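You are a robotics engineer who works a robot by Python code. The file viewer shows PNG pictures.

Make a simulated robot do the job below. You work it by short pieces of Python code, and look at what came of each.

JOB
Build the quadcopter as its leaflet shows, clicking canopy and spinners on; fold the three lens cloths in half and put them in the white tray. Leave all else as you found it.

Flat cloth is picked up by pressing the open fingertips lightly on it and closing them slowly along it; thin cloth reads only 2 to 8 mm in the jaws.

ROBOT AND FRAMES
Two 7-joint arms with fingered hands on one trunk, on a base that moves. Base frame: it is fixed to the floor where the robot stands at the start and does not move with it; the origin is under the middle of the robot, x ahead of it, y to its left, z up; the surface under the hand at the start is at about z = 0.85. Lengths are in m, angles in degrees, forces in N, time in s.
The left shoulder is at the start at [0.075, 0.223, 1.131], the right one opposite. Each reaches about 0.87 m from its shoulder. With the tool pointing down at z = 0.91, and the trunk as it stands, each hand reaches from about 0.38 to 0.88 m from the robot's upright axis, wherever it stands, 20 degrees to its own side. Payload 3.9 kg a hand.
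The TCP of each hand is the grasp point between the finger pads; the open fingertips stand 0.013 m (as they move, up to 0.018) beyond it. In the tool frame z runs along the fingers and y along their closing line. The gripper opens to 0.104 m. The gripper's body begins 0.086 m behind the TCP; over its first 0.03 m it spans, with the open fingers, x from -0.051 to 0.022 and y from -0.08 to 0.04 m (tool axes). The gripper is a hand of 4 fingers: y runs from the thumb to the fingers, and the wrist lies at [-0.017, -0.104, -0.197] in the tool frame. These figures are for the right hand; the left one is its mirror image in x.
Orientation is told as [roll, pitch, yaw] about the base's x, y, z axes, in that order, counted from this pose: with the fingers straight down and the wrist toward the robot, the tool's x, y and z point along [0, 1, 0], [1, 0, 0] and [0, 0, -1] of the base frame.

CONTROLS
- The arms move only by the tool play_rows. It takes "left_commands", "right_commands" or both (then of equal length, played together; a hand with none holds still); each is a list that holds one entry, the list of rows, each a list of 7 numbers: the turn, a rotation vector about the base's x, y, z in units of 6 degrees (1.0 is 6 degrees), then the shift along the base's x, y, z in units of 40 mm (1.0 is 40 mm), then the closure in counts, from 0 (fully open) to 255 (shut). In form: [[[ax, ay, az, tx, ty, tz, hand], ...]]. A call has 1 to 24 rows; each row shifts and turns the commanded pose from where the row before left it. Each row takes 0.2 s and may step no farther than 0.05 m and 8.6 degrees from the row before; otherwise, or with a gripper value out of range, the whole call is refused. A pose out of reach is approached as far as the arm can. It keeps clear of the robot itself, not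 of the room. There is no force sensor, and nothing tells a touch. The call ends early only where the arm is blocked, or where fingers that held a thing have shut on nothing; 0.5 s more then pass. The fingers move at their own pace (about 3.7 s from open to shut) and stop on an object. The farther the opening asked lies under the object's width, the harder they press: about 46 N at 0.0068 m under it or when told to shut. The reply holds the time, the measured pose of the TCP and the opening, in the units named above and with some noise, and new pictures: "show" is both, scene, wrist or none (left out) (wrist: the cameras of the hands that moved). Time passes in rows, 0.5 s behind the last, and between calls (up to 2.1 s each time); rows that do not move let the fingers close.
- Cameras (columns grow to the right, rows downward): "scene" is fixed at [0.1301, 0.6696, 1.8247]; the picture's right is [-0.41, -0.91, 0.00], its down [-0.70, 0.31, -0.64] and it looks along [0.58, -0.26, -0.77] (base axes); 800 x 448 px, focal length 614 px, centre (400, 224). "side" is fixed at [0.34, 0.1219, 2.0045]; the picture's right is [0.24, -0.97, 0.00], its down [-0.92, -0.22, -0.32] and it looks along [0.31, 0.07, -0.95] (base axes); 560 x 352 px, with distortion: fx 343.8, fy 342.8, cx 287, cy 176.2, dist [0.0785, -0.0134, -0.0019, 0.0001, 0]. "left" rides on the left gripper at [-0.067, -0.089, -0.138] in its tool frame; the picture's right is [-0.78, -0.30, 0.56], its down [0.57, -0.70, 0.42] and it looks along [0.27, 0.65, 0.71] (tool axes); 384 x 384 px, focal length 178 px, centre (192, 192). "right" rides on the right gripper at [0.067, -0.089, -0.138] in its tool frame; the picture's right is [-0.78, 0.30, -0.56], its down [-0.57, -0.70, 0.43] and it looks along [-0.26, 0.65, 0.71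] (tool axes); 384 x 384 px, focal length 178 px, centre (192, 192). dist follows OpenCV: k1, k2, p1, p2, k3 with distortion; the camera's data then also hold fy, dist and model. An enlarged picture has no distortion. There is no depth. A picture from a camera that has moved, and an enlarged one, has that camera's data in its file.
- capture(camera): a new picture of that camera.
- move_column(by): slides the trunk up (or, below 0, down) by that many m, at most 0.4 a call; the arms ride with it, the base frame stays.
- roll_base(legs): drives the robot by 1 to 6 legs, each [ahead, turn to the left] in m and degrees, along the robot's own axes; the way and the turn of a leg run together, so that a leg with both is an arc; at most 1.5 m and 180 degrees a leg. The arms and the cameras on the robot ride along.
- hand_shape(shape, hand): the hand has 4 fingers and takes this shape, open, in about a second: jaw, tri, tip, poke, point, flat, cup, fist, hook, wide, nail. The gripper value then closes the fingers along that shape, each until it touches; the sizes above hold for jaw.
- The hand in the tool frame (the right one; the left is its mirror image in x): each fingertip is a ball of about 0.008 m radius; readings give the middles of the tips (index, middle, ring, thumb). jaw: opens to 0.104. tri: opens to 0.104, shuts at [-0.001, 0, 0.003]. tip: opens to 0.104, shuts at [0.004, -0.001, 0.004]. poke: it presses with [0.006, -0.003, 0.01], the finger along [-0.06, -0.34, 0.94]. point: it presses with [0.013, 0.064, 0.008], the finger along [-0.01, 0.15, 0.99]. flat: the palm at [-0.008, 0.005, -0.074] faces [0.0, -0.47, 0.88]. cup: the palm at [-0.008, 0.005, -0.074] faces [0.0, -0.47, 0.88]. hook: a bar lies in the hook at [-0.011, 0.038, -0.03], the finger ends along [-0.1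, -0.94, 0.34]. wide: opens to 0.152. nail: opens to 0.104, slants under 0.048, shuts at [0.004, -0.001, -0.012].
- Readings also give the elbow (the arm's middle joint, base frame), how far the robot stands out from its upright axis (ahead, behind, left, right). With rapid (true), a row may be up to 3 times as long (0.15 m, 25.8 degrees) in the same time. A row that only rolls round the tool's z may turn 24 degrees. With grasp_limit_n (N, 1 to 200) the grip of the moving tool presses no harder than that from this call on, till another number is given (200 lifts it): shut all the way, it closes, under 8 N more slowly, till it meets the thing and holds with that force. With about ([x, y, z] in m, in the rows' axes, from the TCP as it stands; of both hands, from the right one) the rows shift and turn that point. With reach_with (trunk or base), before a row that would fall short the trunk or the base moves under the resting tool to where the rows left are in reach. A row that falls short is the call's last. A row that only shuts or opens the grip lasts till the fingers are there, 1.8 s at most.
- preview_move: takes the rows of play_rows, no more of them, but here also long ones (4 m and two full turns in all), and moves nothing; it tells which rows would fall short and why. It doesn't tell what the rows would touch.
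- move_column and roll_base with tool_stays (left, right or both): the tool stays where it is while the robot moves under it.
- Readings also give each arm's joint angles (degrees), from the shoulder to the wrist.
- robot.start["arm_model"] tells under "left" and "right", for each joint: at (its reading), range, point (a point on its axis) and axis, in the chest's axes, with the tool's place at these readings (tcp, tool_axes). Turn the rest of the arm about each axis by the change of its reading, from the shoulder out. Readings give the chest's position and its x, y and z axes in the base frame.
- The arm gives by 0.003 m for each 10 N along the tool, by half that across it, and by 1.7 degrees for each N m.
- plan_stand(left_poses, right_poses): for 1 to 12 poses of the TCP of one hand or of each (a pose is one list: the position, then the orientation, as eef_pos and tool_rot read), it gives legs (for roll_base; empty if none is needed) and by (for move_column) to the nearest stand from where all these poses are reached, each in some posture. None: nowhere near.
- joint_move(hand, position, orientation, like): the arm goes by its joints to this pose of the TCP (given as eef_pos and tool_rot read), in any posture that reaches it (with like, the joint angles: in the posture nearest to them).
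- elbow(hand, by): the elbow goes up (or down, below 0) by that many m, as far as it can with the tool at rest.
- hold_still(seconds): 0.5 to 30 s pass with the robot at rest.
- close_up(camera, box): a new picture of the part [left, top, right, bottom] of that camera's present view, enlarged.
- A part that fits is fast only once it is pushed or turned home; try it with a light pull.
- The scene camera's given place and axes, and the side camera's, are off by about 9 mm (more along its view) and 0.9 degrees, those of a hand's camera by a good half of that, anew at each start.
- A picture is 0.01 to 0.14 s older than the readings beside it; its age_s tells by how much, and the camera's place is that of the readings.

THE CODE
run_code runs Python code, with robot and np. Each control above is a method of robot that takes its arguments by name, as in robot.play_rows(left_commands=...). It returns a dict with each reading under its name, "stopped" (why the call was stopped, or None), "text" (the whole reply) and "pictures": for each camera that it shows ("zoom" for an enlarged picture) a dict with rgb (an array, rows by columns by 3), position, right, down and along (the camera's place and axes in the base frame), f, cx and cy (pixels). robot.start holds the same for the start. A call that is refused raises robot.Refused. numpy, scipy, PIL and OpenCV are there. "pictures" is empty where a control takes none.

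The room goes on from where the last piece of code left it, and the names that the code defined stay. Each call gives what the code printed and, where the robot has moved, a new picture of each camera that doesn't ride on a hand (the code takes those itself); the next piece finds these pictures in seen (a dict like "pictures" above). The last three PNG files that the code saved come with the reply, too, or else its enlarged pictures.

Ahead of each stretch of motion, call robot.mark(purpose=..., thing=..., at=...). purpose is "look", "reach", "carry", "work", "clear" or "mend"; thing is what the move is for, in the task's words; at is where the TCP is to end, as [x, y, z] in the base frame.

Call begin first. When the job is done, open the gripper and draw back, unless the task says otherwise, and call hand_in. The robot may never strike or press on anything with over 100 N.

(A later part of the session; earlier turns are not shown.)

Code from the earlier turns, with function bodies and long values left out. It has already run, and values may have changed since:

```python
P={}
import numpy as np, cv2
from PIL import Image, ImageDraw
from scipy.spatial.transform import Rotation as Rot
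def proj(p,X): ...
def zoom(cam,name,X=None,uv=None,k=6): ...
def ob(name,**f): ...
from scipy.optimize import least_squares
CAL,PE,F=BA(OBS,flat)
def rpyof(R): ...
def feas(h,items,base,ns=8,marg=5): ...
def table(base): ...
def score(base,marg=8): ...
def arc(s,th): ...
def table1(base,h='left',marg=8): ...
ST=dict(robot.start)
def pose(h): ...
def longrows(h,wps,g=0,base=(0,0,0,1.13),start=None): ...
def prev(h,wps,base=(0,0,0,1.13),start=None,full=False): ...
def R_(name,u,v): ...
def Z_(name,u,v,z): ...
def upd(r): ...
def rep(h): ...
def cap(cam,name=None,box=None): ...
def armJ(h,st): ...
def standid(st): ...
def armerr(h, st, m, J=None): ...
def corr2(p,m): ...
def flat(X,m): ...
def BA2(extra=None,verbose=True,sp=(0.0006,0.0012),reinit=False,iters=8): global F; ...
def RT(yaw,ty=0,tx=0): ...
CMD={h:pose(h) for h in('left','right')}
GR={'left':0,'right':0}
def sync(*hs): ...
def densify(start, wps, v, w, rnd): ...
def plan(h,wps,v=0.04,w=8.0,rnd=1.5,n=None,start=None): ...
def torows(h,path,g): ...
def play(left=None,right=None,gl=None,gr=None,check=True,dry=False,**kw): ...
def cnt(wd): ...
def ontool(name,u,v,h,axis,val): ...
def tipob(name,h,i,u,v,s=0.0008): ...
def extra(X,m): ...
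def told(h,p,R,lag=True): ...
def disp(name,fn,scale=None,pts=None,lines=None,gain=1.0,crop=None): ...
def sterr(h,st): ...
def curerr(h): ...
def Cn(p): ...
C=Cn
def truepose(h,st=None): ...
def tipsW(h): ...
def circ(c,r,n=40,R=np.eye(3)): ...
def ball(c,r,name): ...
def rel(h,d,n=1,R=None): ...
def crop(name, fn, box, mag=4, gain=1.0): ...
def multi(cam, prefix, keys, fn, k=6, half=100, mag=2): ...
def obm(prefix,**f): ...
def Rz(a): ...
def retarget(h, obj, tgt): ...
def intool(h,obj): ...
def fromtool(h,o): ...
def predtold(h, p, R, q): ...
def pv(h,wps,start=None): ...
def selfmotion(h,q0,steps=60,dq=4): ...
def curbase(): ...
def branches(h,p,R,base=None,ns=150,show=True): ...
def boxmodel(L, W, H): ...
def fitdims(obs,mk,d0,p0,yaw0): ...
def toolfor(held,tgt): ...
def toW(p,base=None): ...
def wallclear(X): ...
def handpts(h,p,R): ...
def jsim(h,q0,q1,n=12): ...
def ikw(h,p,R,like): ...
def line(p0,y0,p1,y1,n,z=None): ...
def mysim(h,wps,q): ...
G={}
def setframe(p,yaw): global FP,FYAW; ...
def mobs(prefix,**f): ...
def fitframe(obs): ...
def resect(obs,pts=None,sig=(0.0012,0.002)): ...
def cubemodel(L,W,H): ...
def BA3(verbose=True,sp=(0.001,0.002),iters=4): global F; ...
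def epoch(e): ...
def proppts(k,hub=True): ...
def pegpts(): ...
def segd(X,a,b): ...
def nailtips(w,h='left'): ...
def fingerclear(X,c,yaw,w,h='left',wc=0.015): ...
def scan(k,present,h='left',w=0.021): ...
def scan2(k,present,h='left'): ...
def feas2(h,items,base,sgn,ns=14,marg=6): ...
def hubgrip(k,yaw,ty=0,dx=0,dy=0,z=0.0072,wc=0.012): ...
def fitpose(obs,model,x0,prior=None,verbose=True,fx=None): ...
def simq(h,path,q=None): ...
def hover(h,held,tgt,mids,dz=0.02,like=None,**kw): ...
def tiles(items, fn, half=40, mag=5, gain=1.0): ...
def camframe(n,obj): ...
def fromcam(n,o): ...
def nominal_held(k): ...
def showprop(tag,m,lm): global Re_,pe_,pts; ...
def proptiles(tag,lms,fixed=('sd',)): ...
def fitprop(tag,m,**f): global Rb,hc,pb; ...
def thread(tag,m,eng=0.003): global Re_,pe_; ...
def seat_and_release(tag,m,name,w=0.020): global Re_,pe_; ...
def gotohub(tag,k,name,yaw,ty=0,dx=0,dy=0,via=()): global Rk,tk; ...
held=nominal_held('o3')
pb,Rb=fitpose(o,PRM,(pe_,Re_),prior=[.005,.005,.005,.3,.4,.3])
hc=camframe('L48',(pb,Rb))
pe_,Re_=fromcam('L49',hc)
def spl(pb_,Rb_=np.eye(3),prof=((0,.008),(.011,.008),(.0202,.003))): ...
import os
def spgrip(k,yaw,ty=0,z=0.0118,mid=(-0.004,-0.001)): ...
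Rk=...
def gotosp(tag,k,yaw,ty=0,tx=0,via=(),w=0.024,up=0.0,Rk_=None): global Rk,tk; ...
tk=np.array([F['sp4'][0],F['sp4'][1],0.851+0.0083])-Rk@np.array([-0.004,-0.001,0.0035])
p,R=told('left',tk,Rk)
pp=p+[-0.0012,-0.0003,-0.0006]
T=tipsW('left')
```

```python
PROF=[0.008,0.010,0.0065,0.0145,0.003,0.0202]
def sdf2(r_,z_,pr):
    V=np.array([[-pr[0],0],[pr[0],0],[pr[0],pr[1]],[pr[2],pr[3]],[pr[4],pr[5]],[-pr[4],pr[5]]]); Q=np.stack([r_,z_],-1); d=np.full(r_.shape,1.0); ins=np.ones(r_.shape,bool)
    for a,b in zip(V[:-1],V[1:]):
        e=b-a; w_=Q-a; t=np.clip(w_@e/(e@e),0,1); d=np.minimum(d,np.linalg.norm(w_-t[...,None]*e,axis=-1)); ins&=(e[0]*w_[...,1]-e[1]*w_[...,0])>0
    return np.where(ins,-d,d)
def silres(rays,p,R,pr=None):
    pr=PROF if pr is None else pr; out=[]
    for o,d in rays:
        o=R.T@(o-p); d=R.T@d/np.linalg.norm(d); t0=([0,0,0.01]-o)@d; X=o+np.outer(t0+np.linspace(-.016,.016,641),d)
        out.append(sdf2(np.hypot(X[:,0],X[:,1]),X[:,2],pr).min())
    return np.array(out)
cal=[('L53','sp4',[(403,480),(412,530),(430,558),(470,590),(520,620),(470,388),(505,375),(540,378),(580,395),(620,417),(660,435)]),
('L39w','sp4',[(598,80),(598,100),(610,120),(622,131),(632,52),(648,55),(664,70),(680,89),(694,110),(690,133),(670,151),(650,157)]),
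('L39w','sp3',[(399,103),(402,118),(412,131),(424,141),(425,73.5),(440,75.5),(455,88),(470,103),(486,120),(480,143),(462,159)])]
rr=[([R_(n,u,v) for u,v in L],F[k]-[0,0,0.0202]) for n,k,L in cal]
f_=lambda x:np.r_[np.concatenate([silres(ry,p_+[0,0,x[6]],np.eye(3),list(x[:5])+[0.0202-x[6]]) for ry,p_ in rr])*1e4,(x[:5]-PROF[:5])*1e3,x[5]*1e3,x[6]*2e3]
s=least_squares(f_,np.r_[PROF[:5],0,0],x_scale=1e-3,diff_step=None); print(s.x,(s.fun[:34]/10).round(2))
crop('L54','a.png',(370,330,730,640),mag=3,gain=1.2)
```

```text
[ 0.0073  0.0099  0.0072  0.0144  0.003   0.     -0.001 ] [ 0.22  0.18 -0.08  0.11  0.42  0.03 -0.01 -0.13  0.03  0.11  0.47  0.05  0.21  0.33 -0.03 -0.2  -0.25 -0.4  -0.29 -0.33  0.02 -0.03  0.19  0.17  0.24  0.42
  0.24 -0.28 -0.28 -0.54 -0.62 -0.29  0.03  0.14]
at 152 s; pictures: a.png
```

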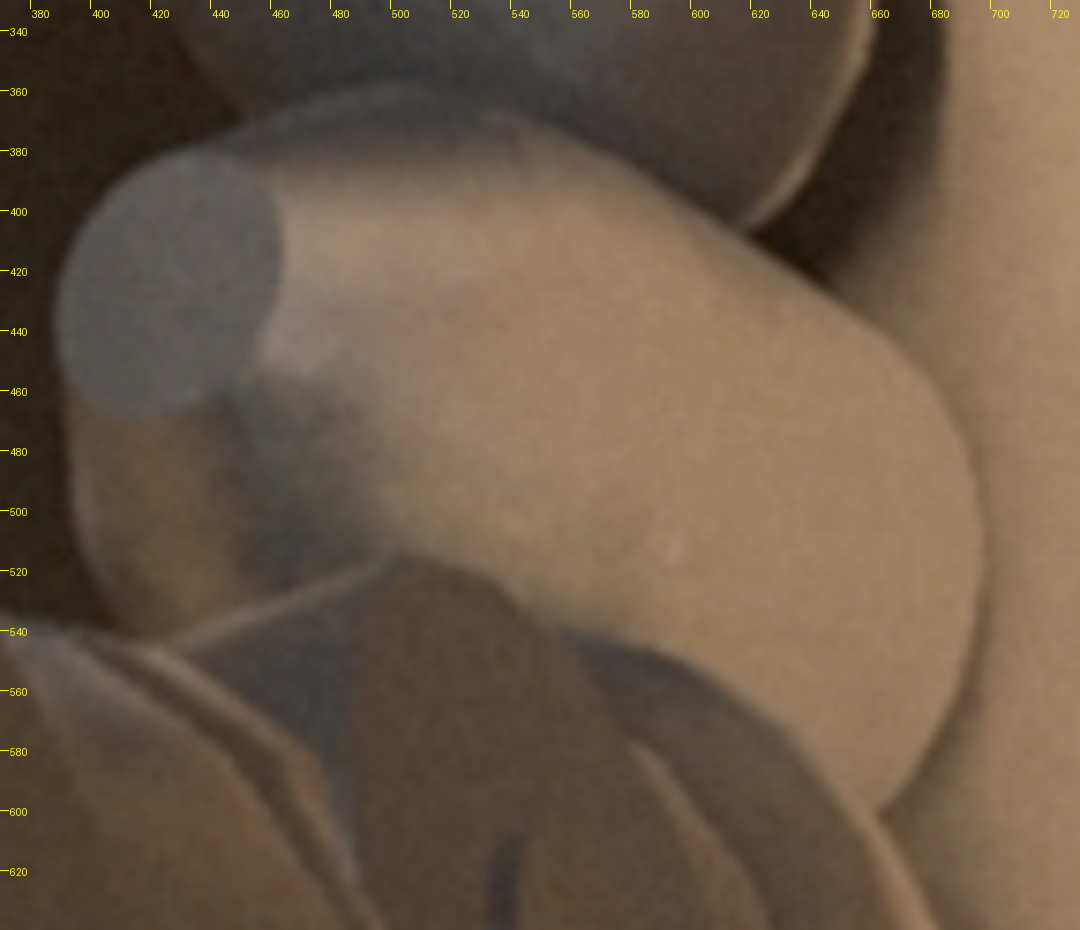

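```python
mk=lambda r_,hc_,h_:[r_,hc_*0.6,r_,hc_,0.003,h_]
f_=lambda x:np.r_[np.concatenate([silres(ry,p_+[0,0,0.0202-x[2]],np.eye(3),mk(*x)) for ry,p_ in rr])*1e4]
s=least_squares(f_,[.0075,.013,.0205],x_scale=1e-3); print(s.x,(s.fun/10).round(2))
SH=0.0205; PROF=mk(0.0075,0.013,SH)
def spl(pb_,Rb_=np.eye(3),prof=((0,.0075),(.013,.0075),(SH,.003))): return [circ(pb_+Rb_@[0,0,z],r_,R=Rb_) for z,r_ in prof]
def fitsp(tops,sils,x0,prior=(.003,.003,.001,.15,.15,.01),tag=None,extra=None):
    global pb,Rb,hc
    rays=[R_(n,u,v) for n,L in sils.items() for u,v in L]
    def fx(p,R): return np.r_[silres(rays,p,R)/0.00012 if rays else [],extra(p,R) if extra else []]
    pb,Rb=fitpose([(n,'t',u,v) for n,(u,v) in tops.items()],{'t':[0,0,SH]},x0,prior=list(prior),fx=fx)
    if rays: print('sil mm',(silres(rays,pb,Rb)*1000).round(2))
    print('axis',Rb[:,2],'tilt',np.degrees(np.arccos(Rb[2,2])).round(1))
    if tag: hc=camframe(tag,(pb,Rb))
fitsp({'L54':(426.5,424.5)},{'L54':[(394,500),(410,532),(470,366),(505,358),(580,386),(620,409),(660,437),(686,470),(698,510),(691,560),(668,598)]},(F['sp4']-[0,0,SH],np.eye(3)),prior=(.003,.003,.0005,.15,.15,.01),tag='L54')
T=tipsW('left'); print((T[[0,3]]-pb)@Rb)
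```

```text
[0.0073 0.0143 0.0213] [ 0.23  0.2  -0.11  0.07  0.44  0.04 -0.01 -0.18  0.02  0.14  0.49  0.05  0.23  0.33 -0.   -0.19 -0.22 -0.4  -0.27 -0.32  0.   -0.03  0.19  0.18  0.27  0.4
  0.26 -0.27 -0.26 -0.53 -0.59 -0.28  0.02  0.12]
pos [0.8419 0.1119 0.852 ] rpy [4.05 2.51 0.09] sd mm [0.24 0.18 0.39] deg [0.54 0.55 0.57] res mm [-0.12 -0.06]
sil mm [ 0.44 -0.05  0.22  0.15 -0.08  0.12  0.04 -0.14  0.04  0.22  0.16]
axis [ 0.0437 -0.0706  0.9965] tilt 4.8
[[ 0.0007 -0.0123  0.0074]
 [-0.0018  0.0125  0.0068]]
at 152 s; pictures: none, as the robot has not moved
```

```python
def carrysp(tag,m,yawto,mids_=None,hz=0.007):
    global held,pe_,Re_
    held=intool('left',(pb,Rb)); y0=rpyof(truepose('left')[1])[2]
    dR=Rot.from_rotvec(np.cross(Rb[:,2],[0,0,1])).as_matrix()
    tgt=(G[m]+[0,0,hz],Rz(yawto-y0)@dR@Rb)
    lift=rel('left',[0,0,.024],3); pl,Rl=lift[-1]
    mids=[(np.array([pl[0]-0.025,pl[1],0.965]),Rl)]+list(mids_ or [])
    pt,Rt=toolfor(held,tgt); print(pt,rpyof(Rt))
    path=lift+hover('left',held,tgt,mids,dz=0.028,v=.035,w=8.2,rnd=1.4,start=lift[-1])
    t=pv('left',path[::2]+path[-1:]); assert t.startswith('every'),t
    robot.mark(purpose='carry',thing='spinner',at=[float(pt[0]),float(pt[1]),0.922])
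    r=play(left=path)
    pe_,Re_=fromtool('left',held); print(pe_,(G[m]-pe_)*1000)
    showsp(tag,m,pe_,Re_)
def showsp(tag,m,p_,R_s,scene=True):
    zoom('left','L'+tag,X=p_+[0,0,0.006],k=6); disp('L'+tag,'t.png',gain=1.5,lines=spl(p_,R_s)[::2],pts=[G[m]])
    a=Image.open('t.png').crop((300,230,800,680)).resize((750,675),Image.BICUBIC); os.remove('t.png')
    b=crop('L'+tag,None,(300,230,800,680),mag=2,gain=1.5); b.save('a.png'); a.save('b.png')
    if scene: zoom('scene','sc'+tag,X=p_,k=6); disp('sc'+tag,'c.png',gain=1.6,lines=spl(p_,R_s)[::2],pts=[G[m]])
m='mFR'; carrysp('55',m,-134)
```

```text
[0.5937 0.1804 0.9351] [   0.6565   -4.7872 -134.0242]
left pos [0.5892, 0.1841, 0.9383] rot [0.4, -6.0, -133.6] w 0.0105 elb [0.421, 0.456, 1.2288] q [71.2, 75.6, -90.2, 95.3, -43.4, 78.1, 65.1]
   lag mm [ 0.5  1.4 -1.2] deg [-0.15 -0.05 -0.04] tips [-0.0073, 0.0108, 0.0042] [-0.0002, -0.0136, 0.0022]
[0.5919 0.184  0.9238] [ 0.177  -1.4025 -6.4629]
at 156 s; pictures: scene, side, a.png, b.png, c.png
```

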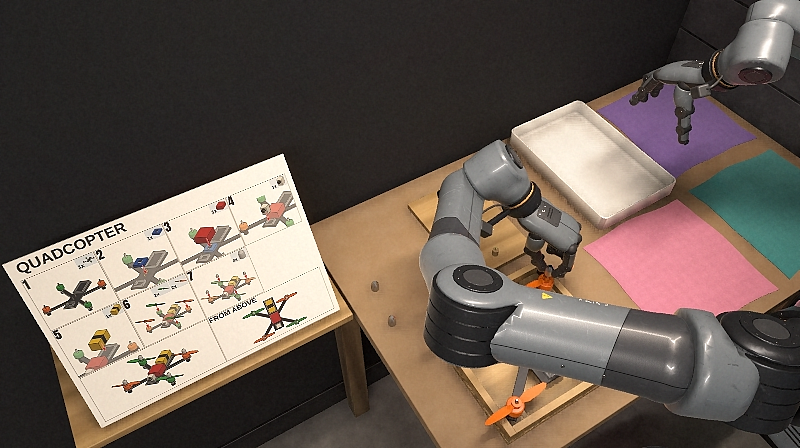

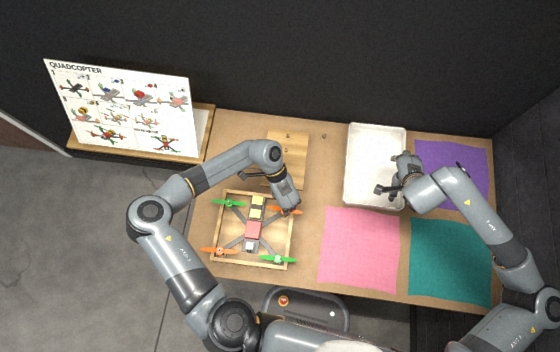

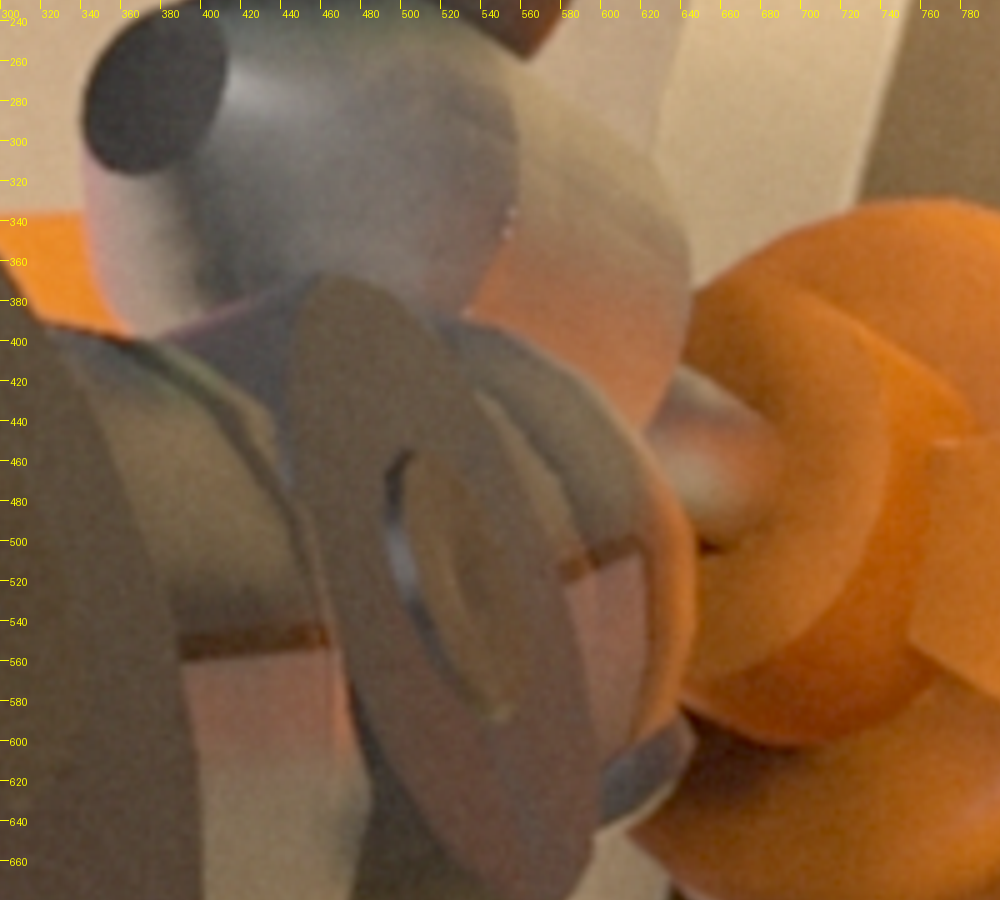

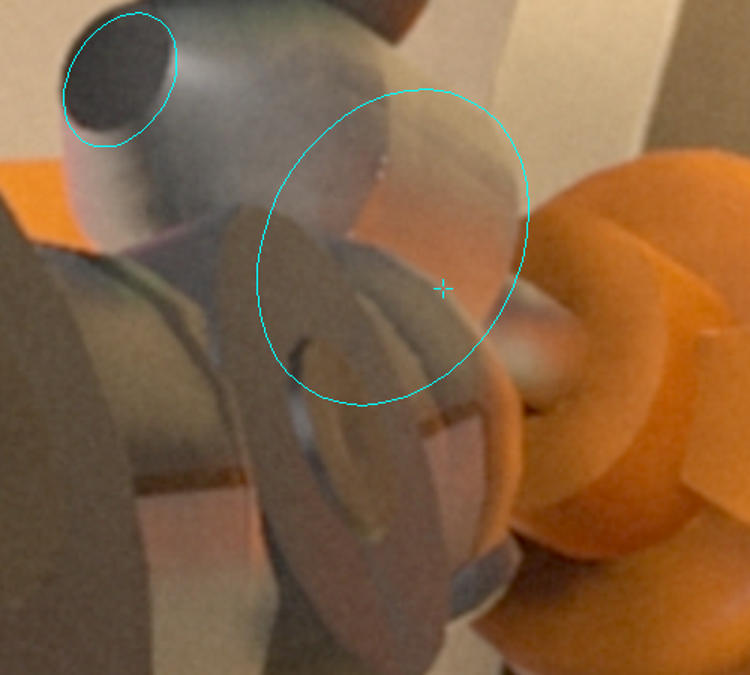

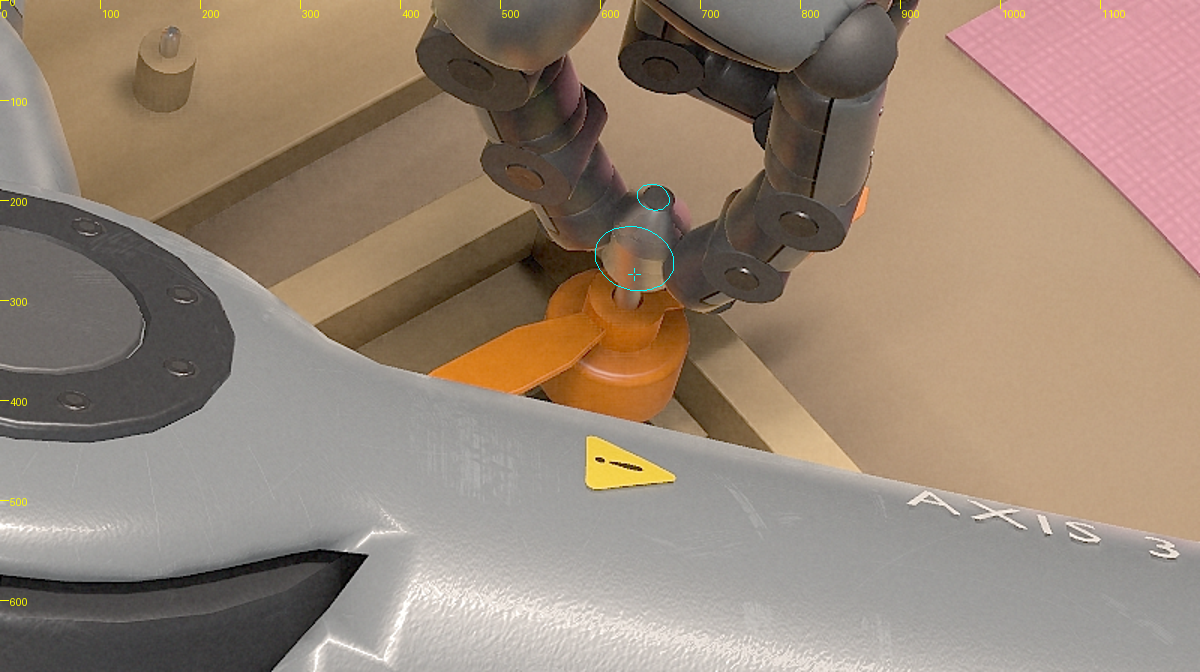

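```python
def showsp(tag,m,p_,R_s,scene=True):
    zoom('left','L'+tag,X=p_+[0,0,0.008],k=6); P['L'+tag]['scale']=2.5
    u,v=proj(C('L'+tag),p_+[0,0,0.008])*2.5; box=(int(u)-200,int(v)-170,int(u)+260,int(v)+220)
    im=crop('L'+tag,None,box,mag=2.5,gain=1.5); d=ImageDraw.Draw(im)
    for L in spl(p_,R_s)[::2]:
        for x,y in (proj(C('L'+tag),L)*2.5-box[:2])*2.5: d.ellipse([x-1,y-1,x+1,y+1],fill=(0,255,255))
    im.save('a.png')
    if scene:
        zoom('scene','sc'+tag,X=p_,k=6); P['sc'+tag]['scale']=1.5
        u,v=proj(C('sc'+tag),p_+[0,0,0.004])*1.5; box=(int(u)-80,int(v)-80,int(u)+80,int(v)+90)
        im=crop('sc'+tag,None,box,mag=5,gain=1.6); d=ImageDraw.Draw(im)
        for L in spl(p_,R_s)[::2]:
            for x,y in (proj(C('sc'+tag),L)*1.5-box[:2])*5: d.ellipse([x-1,y-1,x+1,y+1],fill=(0,255,255))
        im.save('b.png')
showsp('55',m,pe_,Re_)
multi('left','L55m',['mNL2','mFL2','pg4','pg3'],'c.png',half=90,mag=2)
```

```text
at 156 s; pictures: a.png, b.png, c.png
```

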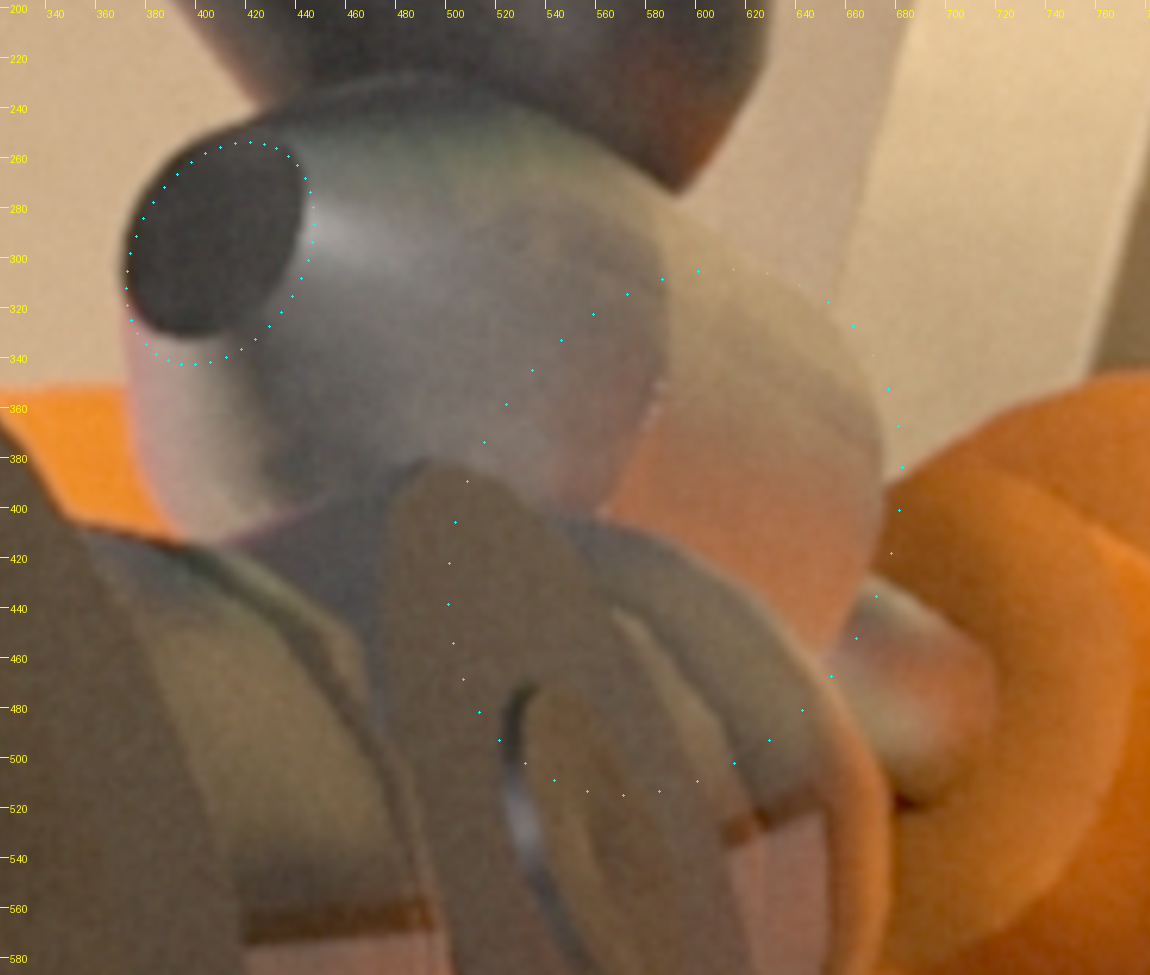

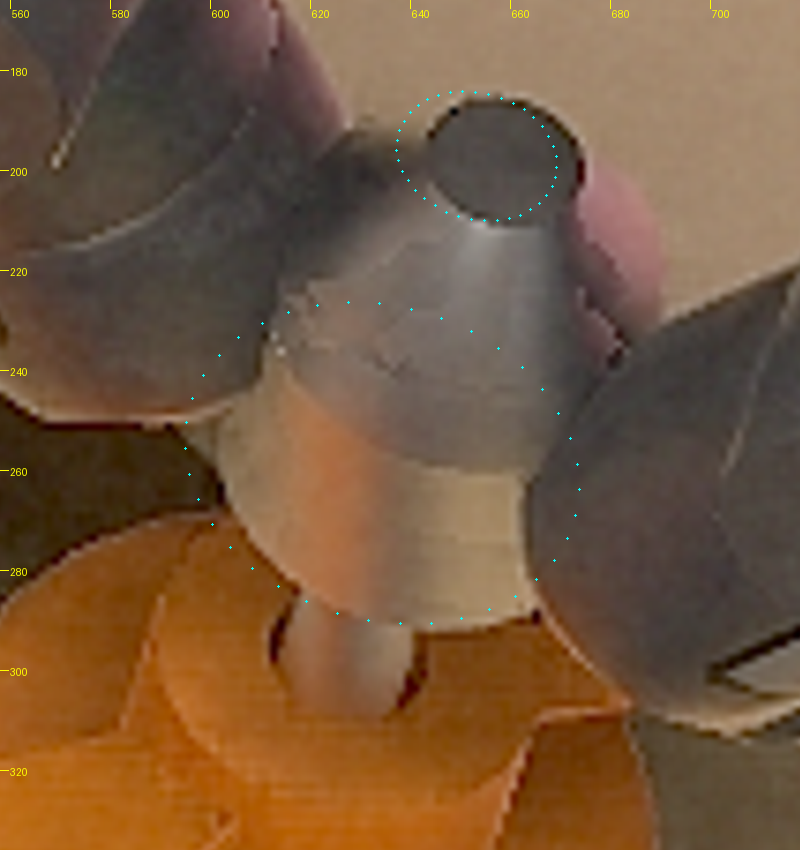

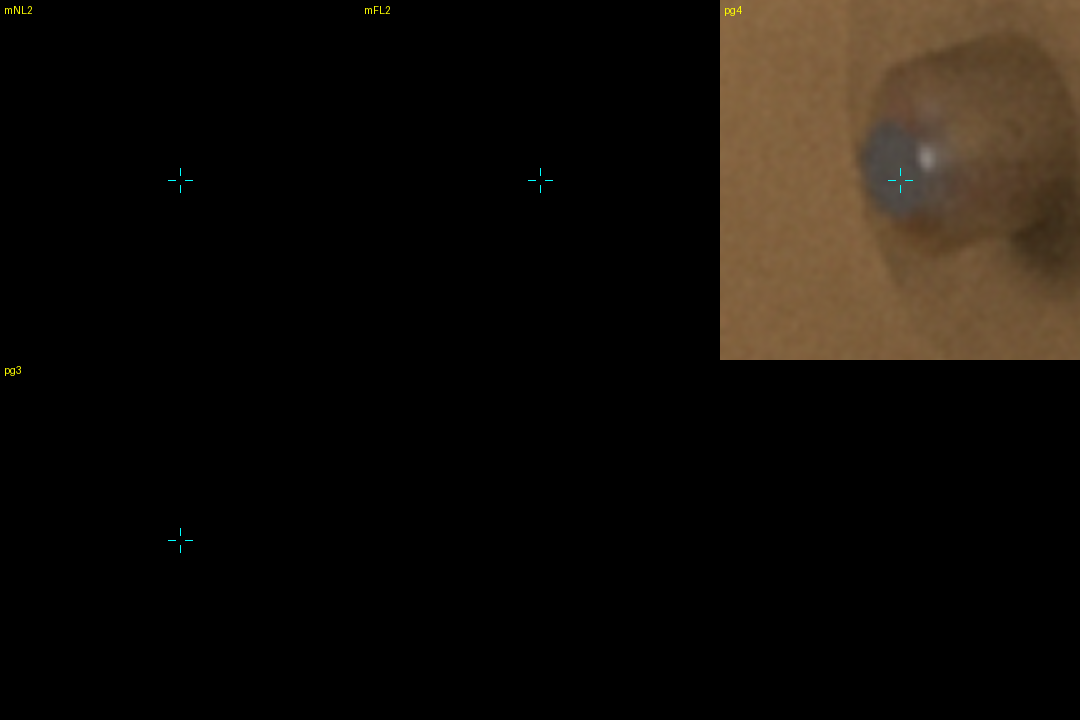

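```python
def boxes(tag,p_):
    u,v=proj(C('L'+tag),p_+[0,0,0.008])*2.5; A=lambda x,y,u=u,v=v:(int(u)-200+x/2.5,int(v)-170+y/2.5)
    B=None
    if 'sc'+tag in P:
        u,v=proj(C('sc'+tag),p_+[0,0,0.004])*1.5; B=lambda x,y,u=u,v=v:(int(u)-80+x/5,int(v)-80+y/5)
    return A,B
A,B=boxes('55',pe_)
obm('L55m',pg4=(893,168)); BA3(verbose=False)
fitsp({'L55':A(214,233),'sc55':B(507,161)},{'L55':[A(*x) for x in[(130,450),(165,520),(340,85),(420,70),(500,90),(600,150),(700,215),(790,275),(855,350),(885,460),(870,560),(835,645)]],'sc55':[B(*x) for x in[(230,500),(290,580),(440,632),(520,620),(640,190),(663,270)]]},(pe_,Re_),prior=(.003,.003,.003,.15,.15,.01),tag='L55')
print('to shaft',(G[m]-pb)*1000); T=tipsW('left'); print((T[[0,3]]-pb)@Rb); print('in tool',intool('left',(pb,Rb))[0],intool('left',(pb,Rb))[1][:,2],'before',held[0],held[1][:,2])
```

```text
pos [0.5915 0.1826 0.9229] rpy [  0.1   -0.31 -68.95] sd mm [0.07 0.12 0.13] deg [0.44 0.38 0.57] res mm [-0.28  0.03  0.04  0.16]
sil mm [ 0.49  0.12  0.26  0.17 -0.11 -0.05  0.01  0.02 -0.02  0.18  0.26  0.41 -0.09 -0.01  0.02  0.12  0.5  -0.17]
axis [-0.0036  0.0043  1.    ] tilt 0.3
to shaft [ 0.5024 -0.0387 -5.589 ]
[[-0.0006 -0.0113  0.0082]
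 [-0.0045  0.0139  0.0082]]
in tool [-0.0021  0.0001  0.0116] [ 0.008   0.084  -0.9964] before [-0.0028 -0.0012  0.0107] [ 0.0114  0.0836 -0.9964]
at 156 s; pictures: none, as the robot has not moved
```

```python
def spdown(tag,m,zb,n=5,level=False,scene=True,k=1.0):
    global pe_,Re_
    zoom('left','Ltmp',X=G[m],k=6); pe_,Re_=fromcam('Ltmp',hc)
    dR=Rot.from_rotvec(np.cross(Re_[:,2],[0,0,1])).as_matrix() if level else np.eye(3)
    xy=pe_[:2]+k*(G[m][:2]-pe_[:2])
    p,R=retarget('left',(pe_,Re_),(np.array([xy[0],xy[1],pe_[2]]),dR@Re_)); dz=pe_[2]-zb
    f=np.linspace(0,1,n+1)[1:]; r=play(left=([(p,R)] if level else [])+[(p+[0,0,-dz*x],R) for x in f])
    zoom('left','Ltmp',X=G[m],k=6); pe_,Re_=fromcam('Ltmp',hc); print(pe_,(G[m]-pe_)*1000)
    showsp(tag,m,pe_,Re_,scene)
spdown('56',m,0.9130)
```

```text
left pos [0.59, 0.1832, 0.9285] rot [0.4, -6.0, -133.5] w 0.0105 elb [0.4241, 0.4529, 1.229] q [71.8, 74.8, -92.4, 94.7, -42.9, 76.7, 63.9]
   lag mm [ 0.8  0.5 -1.1] deg [-0.15 -0.05  0.06] tips [-0.0073, 0.0108, 0.0042] [-0.0002, -0.0136, 0.0022]
[0.5921 0.182  0.913 ] [-0.0973  0.5277  4.3025]
at 157 s; pictures: scene, side, a.png, b.png
```

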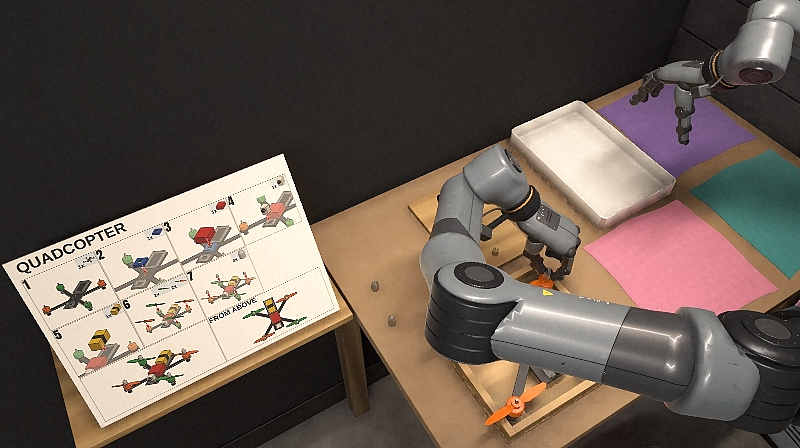

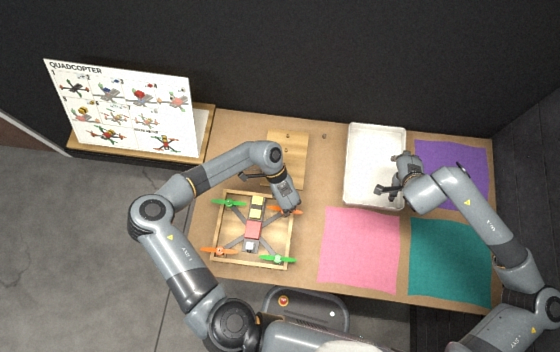

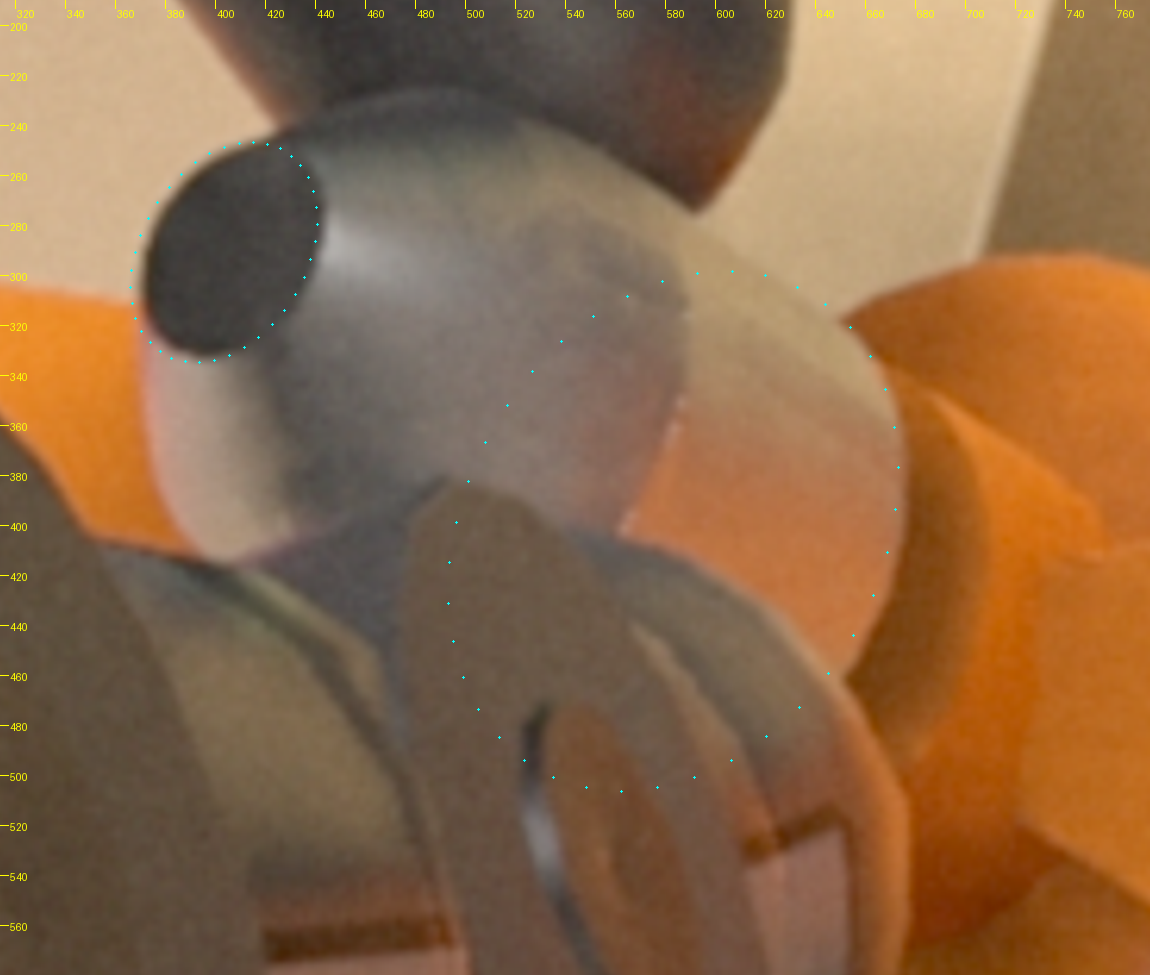

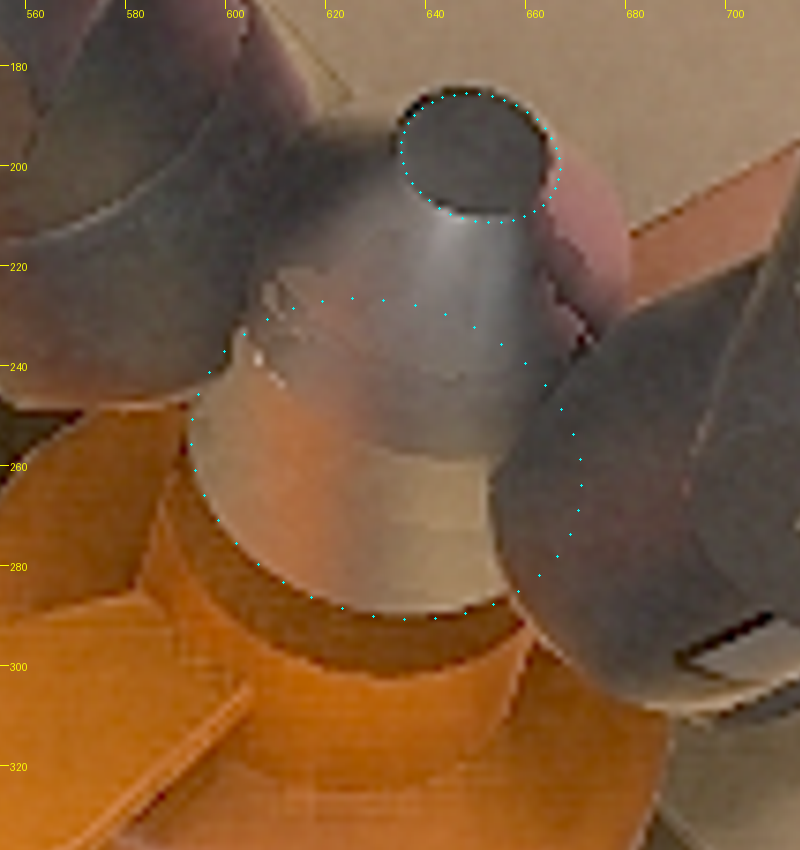

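```python
robot.mark(purpose='work',thing='spinner',at=[0.594,0.180,0.92])
P0=pose('left')[0].copy(); C0=CMD['left'][0].copy()
def press(tag,d,n=4,scene=True,**kw):
    global pe_,Re_
    r=play(left=rel('left',d,n),**kw)
    print('moved',((pose('left')[0]-P0)*1000).round(1),'cmd',((CMD['left'][0]-C0)*1000).round(1))
    zoom('left','Ltmp',X=G[m],k=6); pe_,Re_=fromcam('Ltmp',hc); print(pe_,(G[m]-pe_)*1000)
    showsp(tag,m,np.array([G[m][0],G[m][1],0.9090]),np.eye(3),scene)
press('57',[0,0.0003,-0.0075],5,grasp_limit_n=28)
```

```text
left pos [0.5891, 0.1847, 0.9233] rot [0.5, -6.0, -133.5] w 0.0078 elb [0.425, 0.453, 1.226] q [71.3, 74.5, -92.5, 94.2, -43.0, 76.5, 63.4]
   lag mm [-0.1  1.7  1.2] deg [-0.21 -0.13  0.07] tips [-0.008, 0.0091, 0.0039] [0.0032, -0.0109, 0.0009]
moved [-0.9  1.5 -5.2] cmd [ 0.   0.3 -7.5]
[0.5914 0.1836 0.9079] [ 0.5963 -0.9826  9.428 ]
at 158 s; pictures: scene, side, a.png, b.png
```

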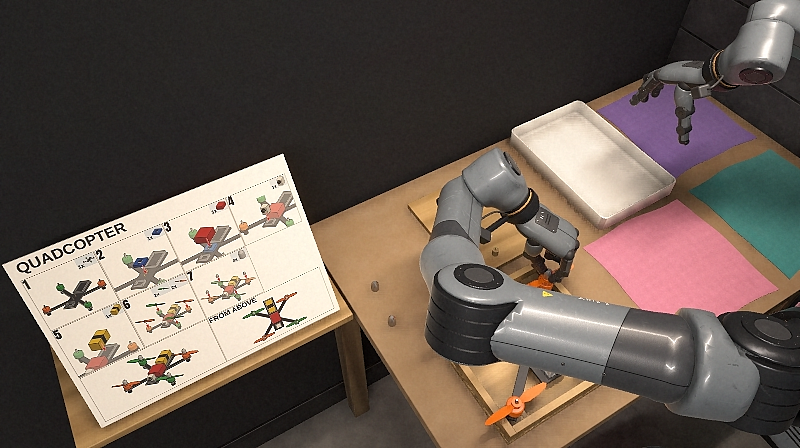

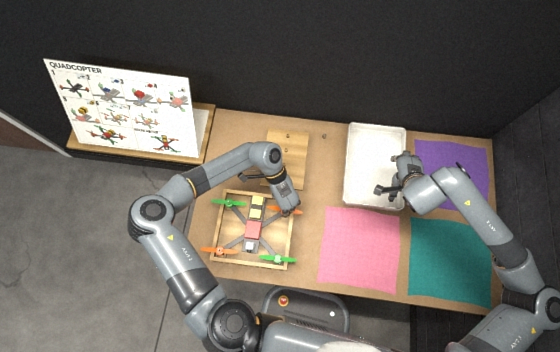

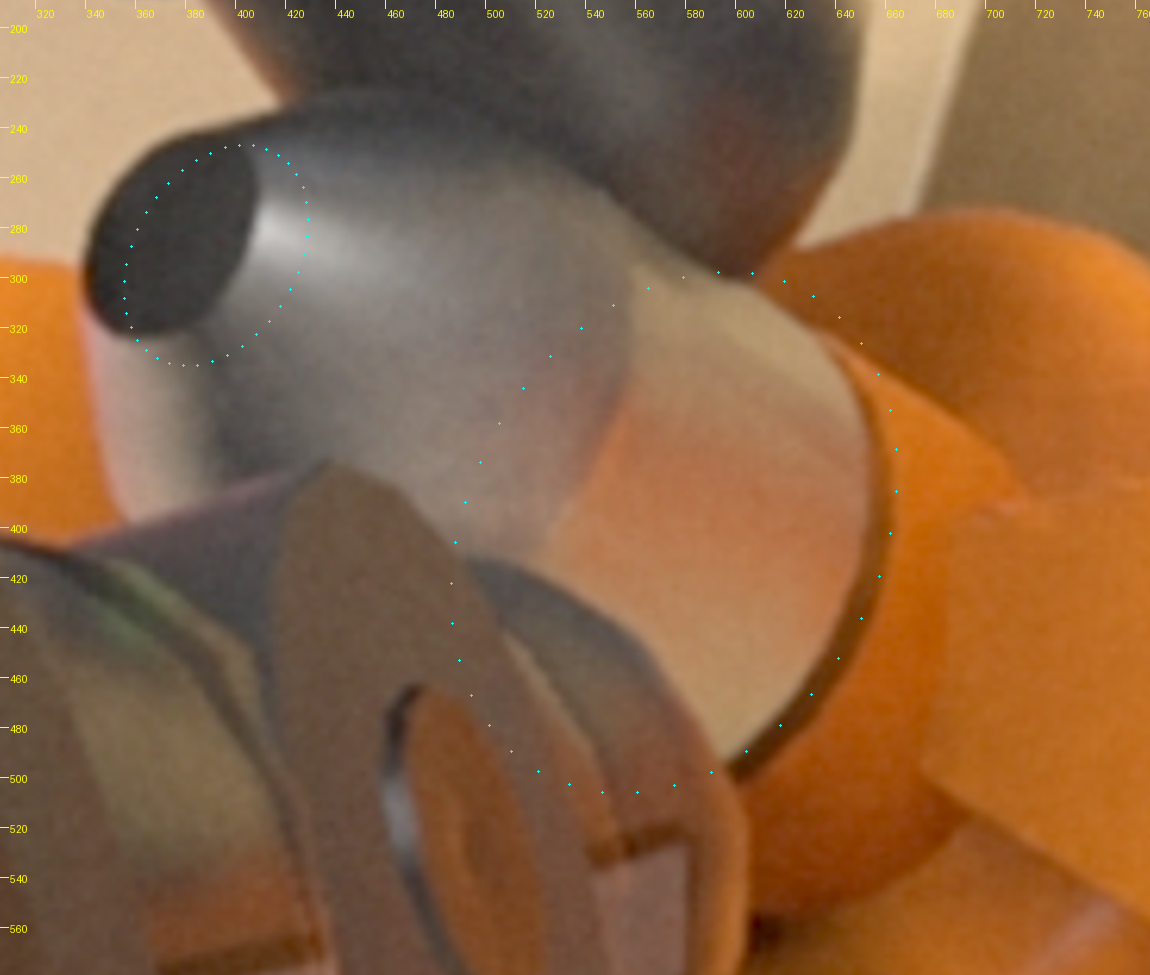

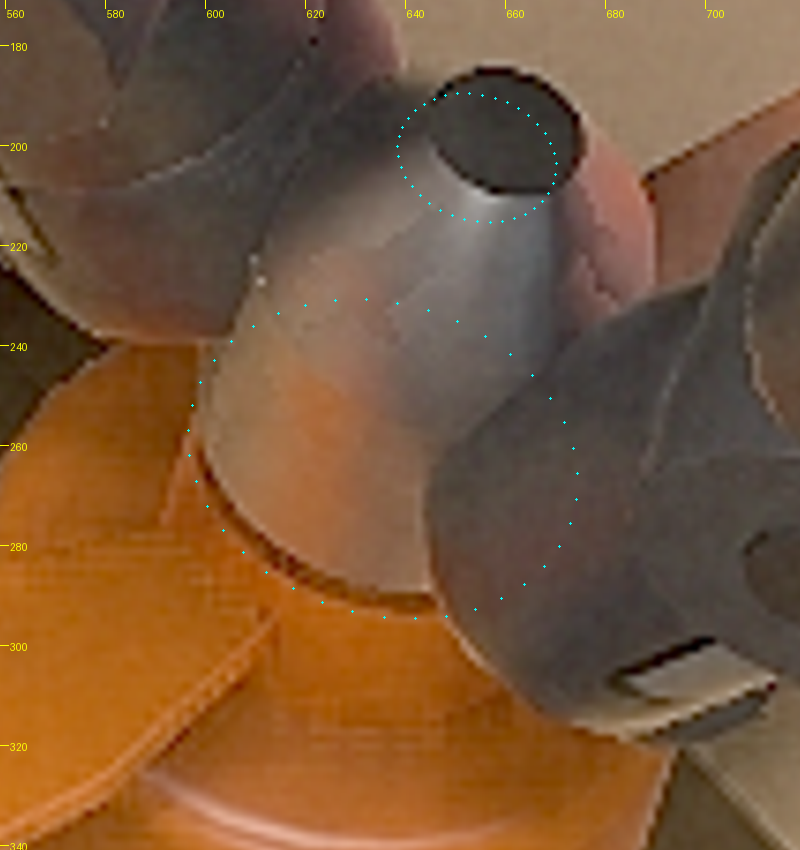

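```python
press('58',[0,0.0003,-0.0045],3)
```

```text
left pos [0.5894, 0.1843, 0.9226] rot [0.6, -6.0, -133.5] w 0.0078 elb [0.425, 0.4531, 1.2249] q [71.1, 74.4, -92.5, 94.1, -43.0, 76.3, 63.2]
   lag mm [0.2 1.  5. ] deg [-0.28 -0.2   0.08] tips [-0.008, 0.0091, 0.0039] [0.0031, -0.0117, 0.0014]
moved [-0.6  1.1 -5.9] cmd [  0.    0.6 -12. ]
[0.5917 0.183  0.9071] [ 0.3212 -0.4307 10.2328]
at 159 s; pictures: scene, side, a.png, b.png
```

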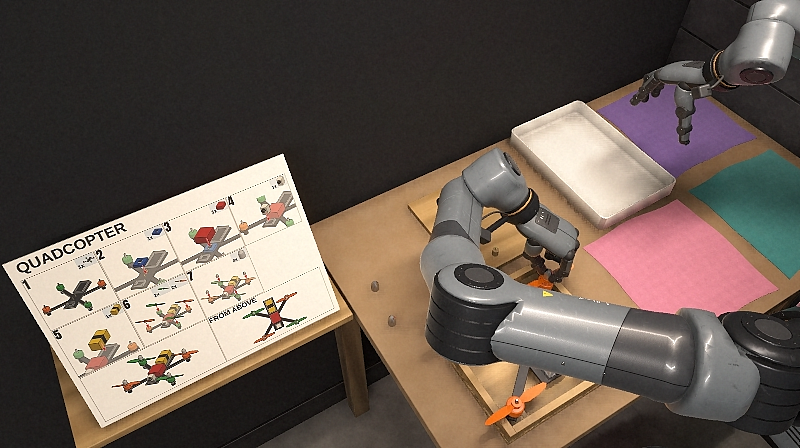

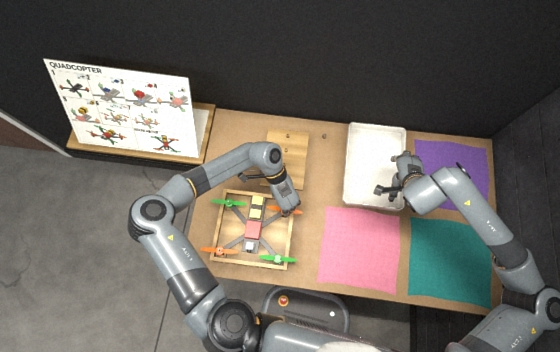

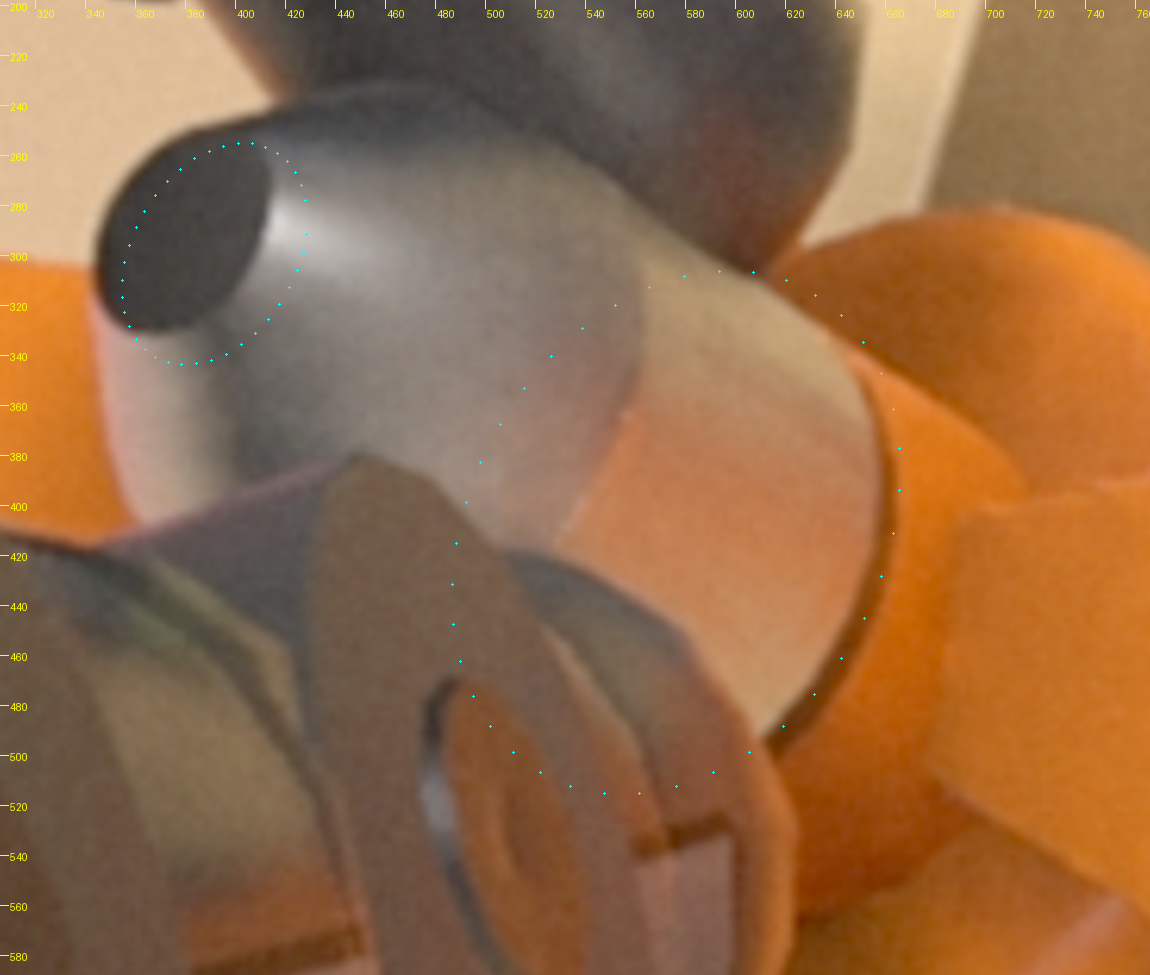

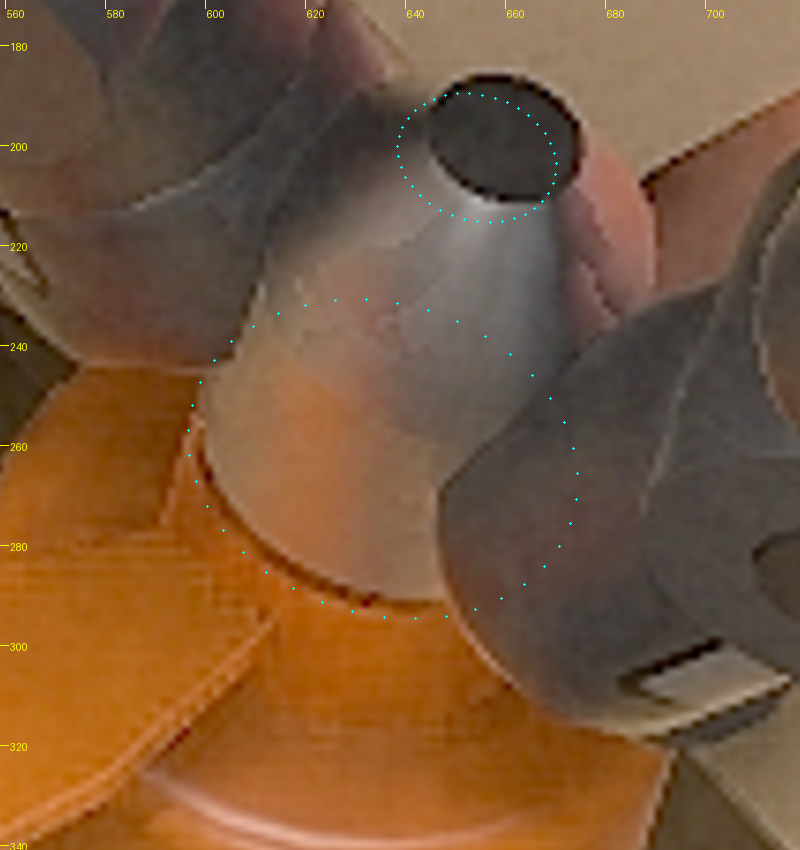

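```python
press('59',[0,0.0003,-0.005],3,grasp_limit_n=34)
```

```text
left pos [0.588, 0.1854, 0.9183] rot [0.5, -6.1, -133.4] w 0.0073 elb [0.4251, 0.453, 1.2229] q [70.7, 74.2, -92.6, 93.8, -43.1, 76.1, 63.0]
   lag mm [-1.2  1.8  5.7] deg [-0.29 -0.06  0.17] tips [-0.0073, 0.0075, 0.0037] [0.0073, -0.009, 0.0002]
moved [ -2.    2.2 -10.2] cmd [  0.    0.9 -17. ]
[0.59   0.1841 0.9026] [ 2.0479 -1.5458 14.6762]
at 160 s; pictures: scene, side, a.png, b.png
```

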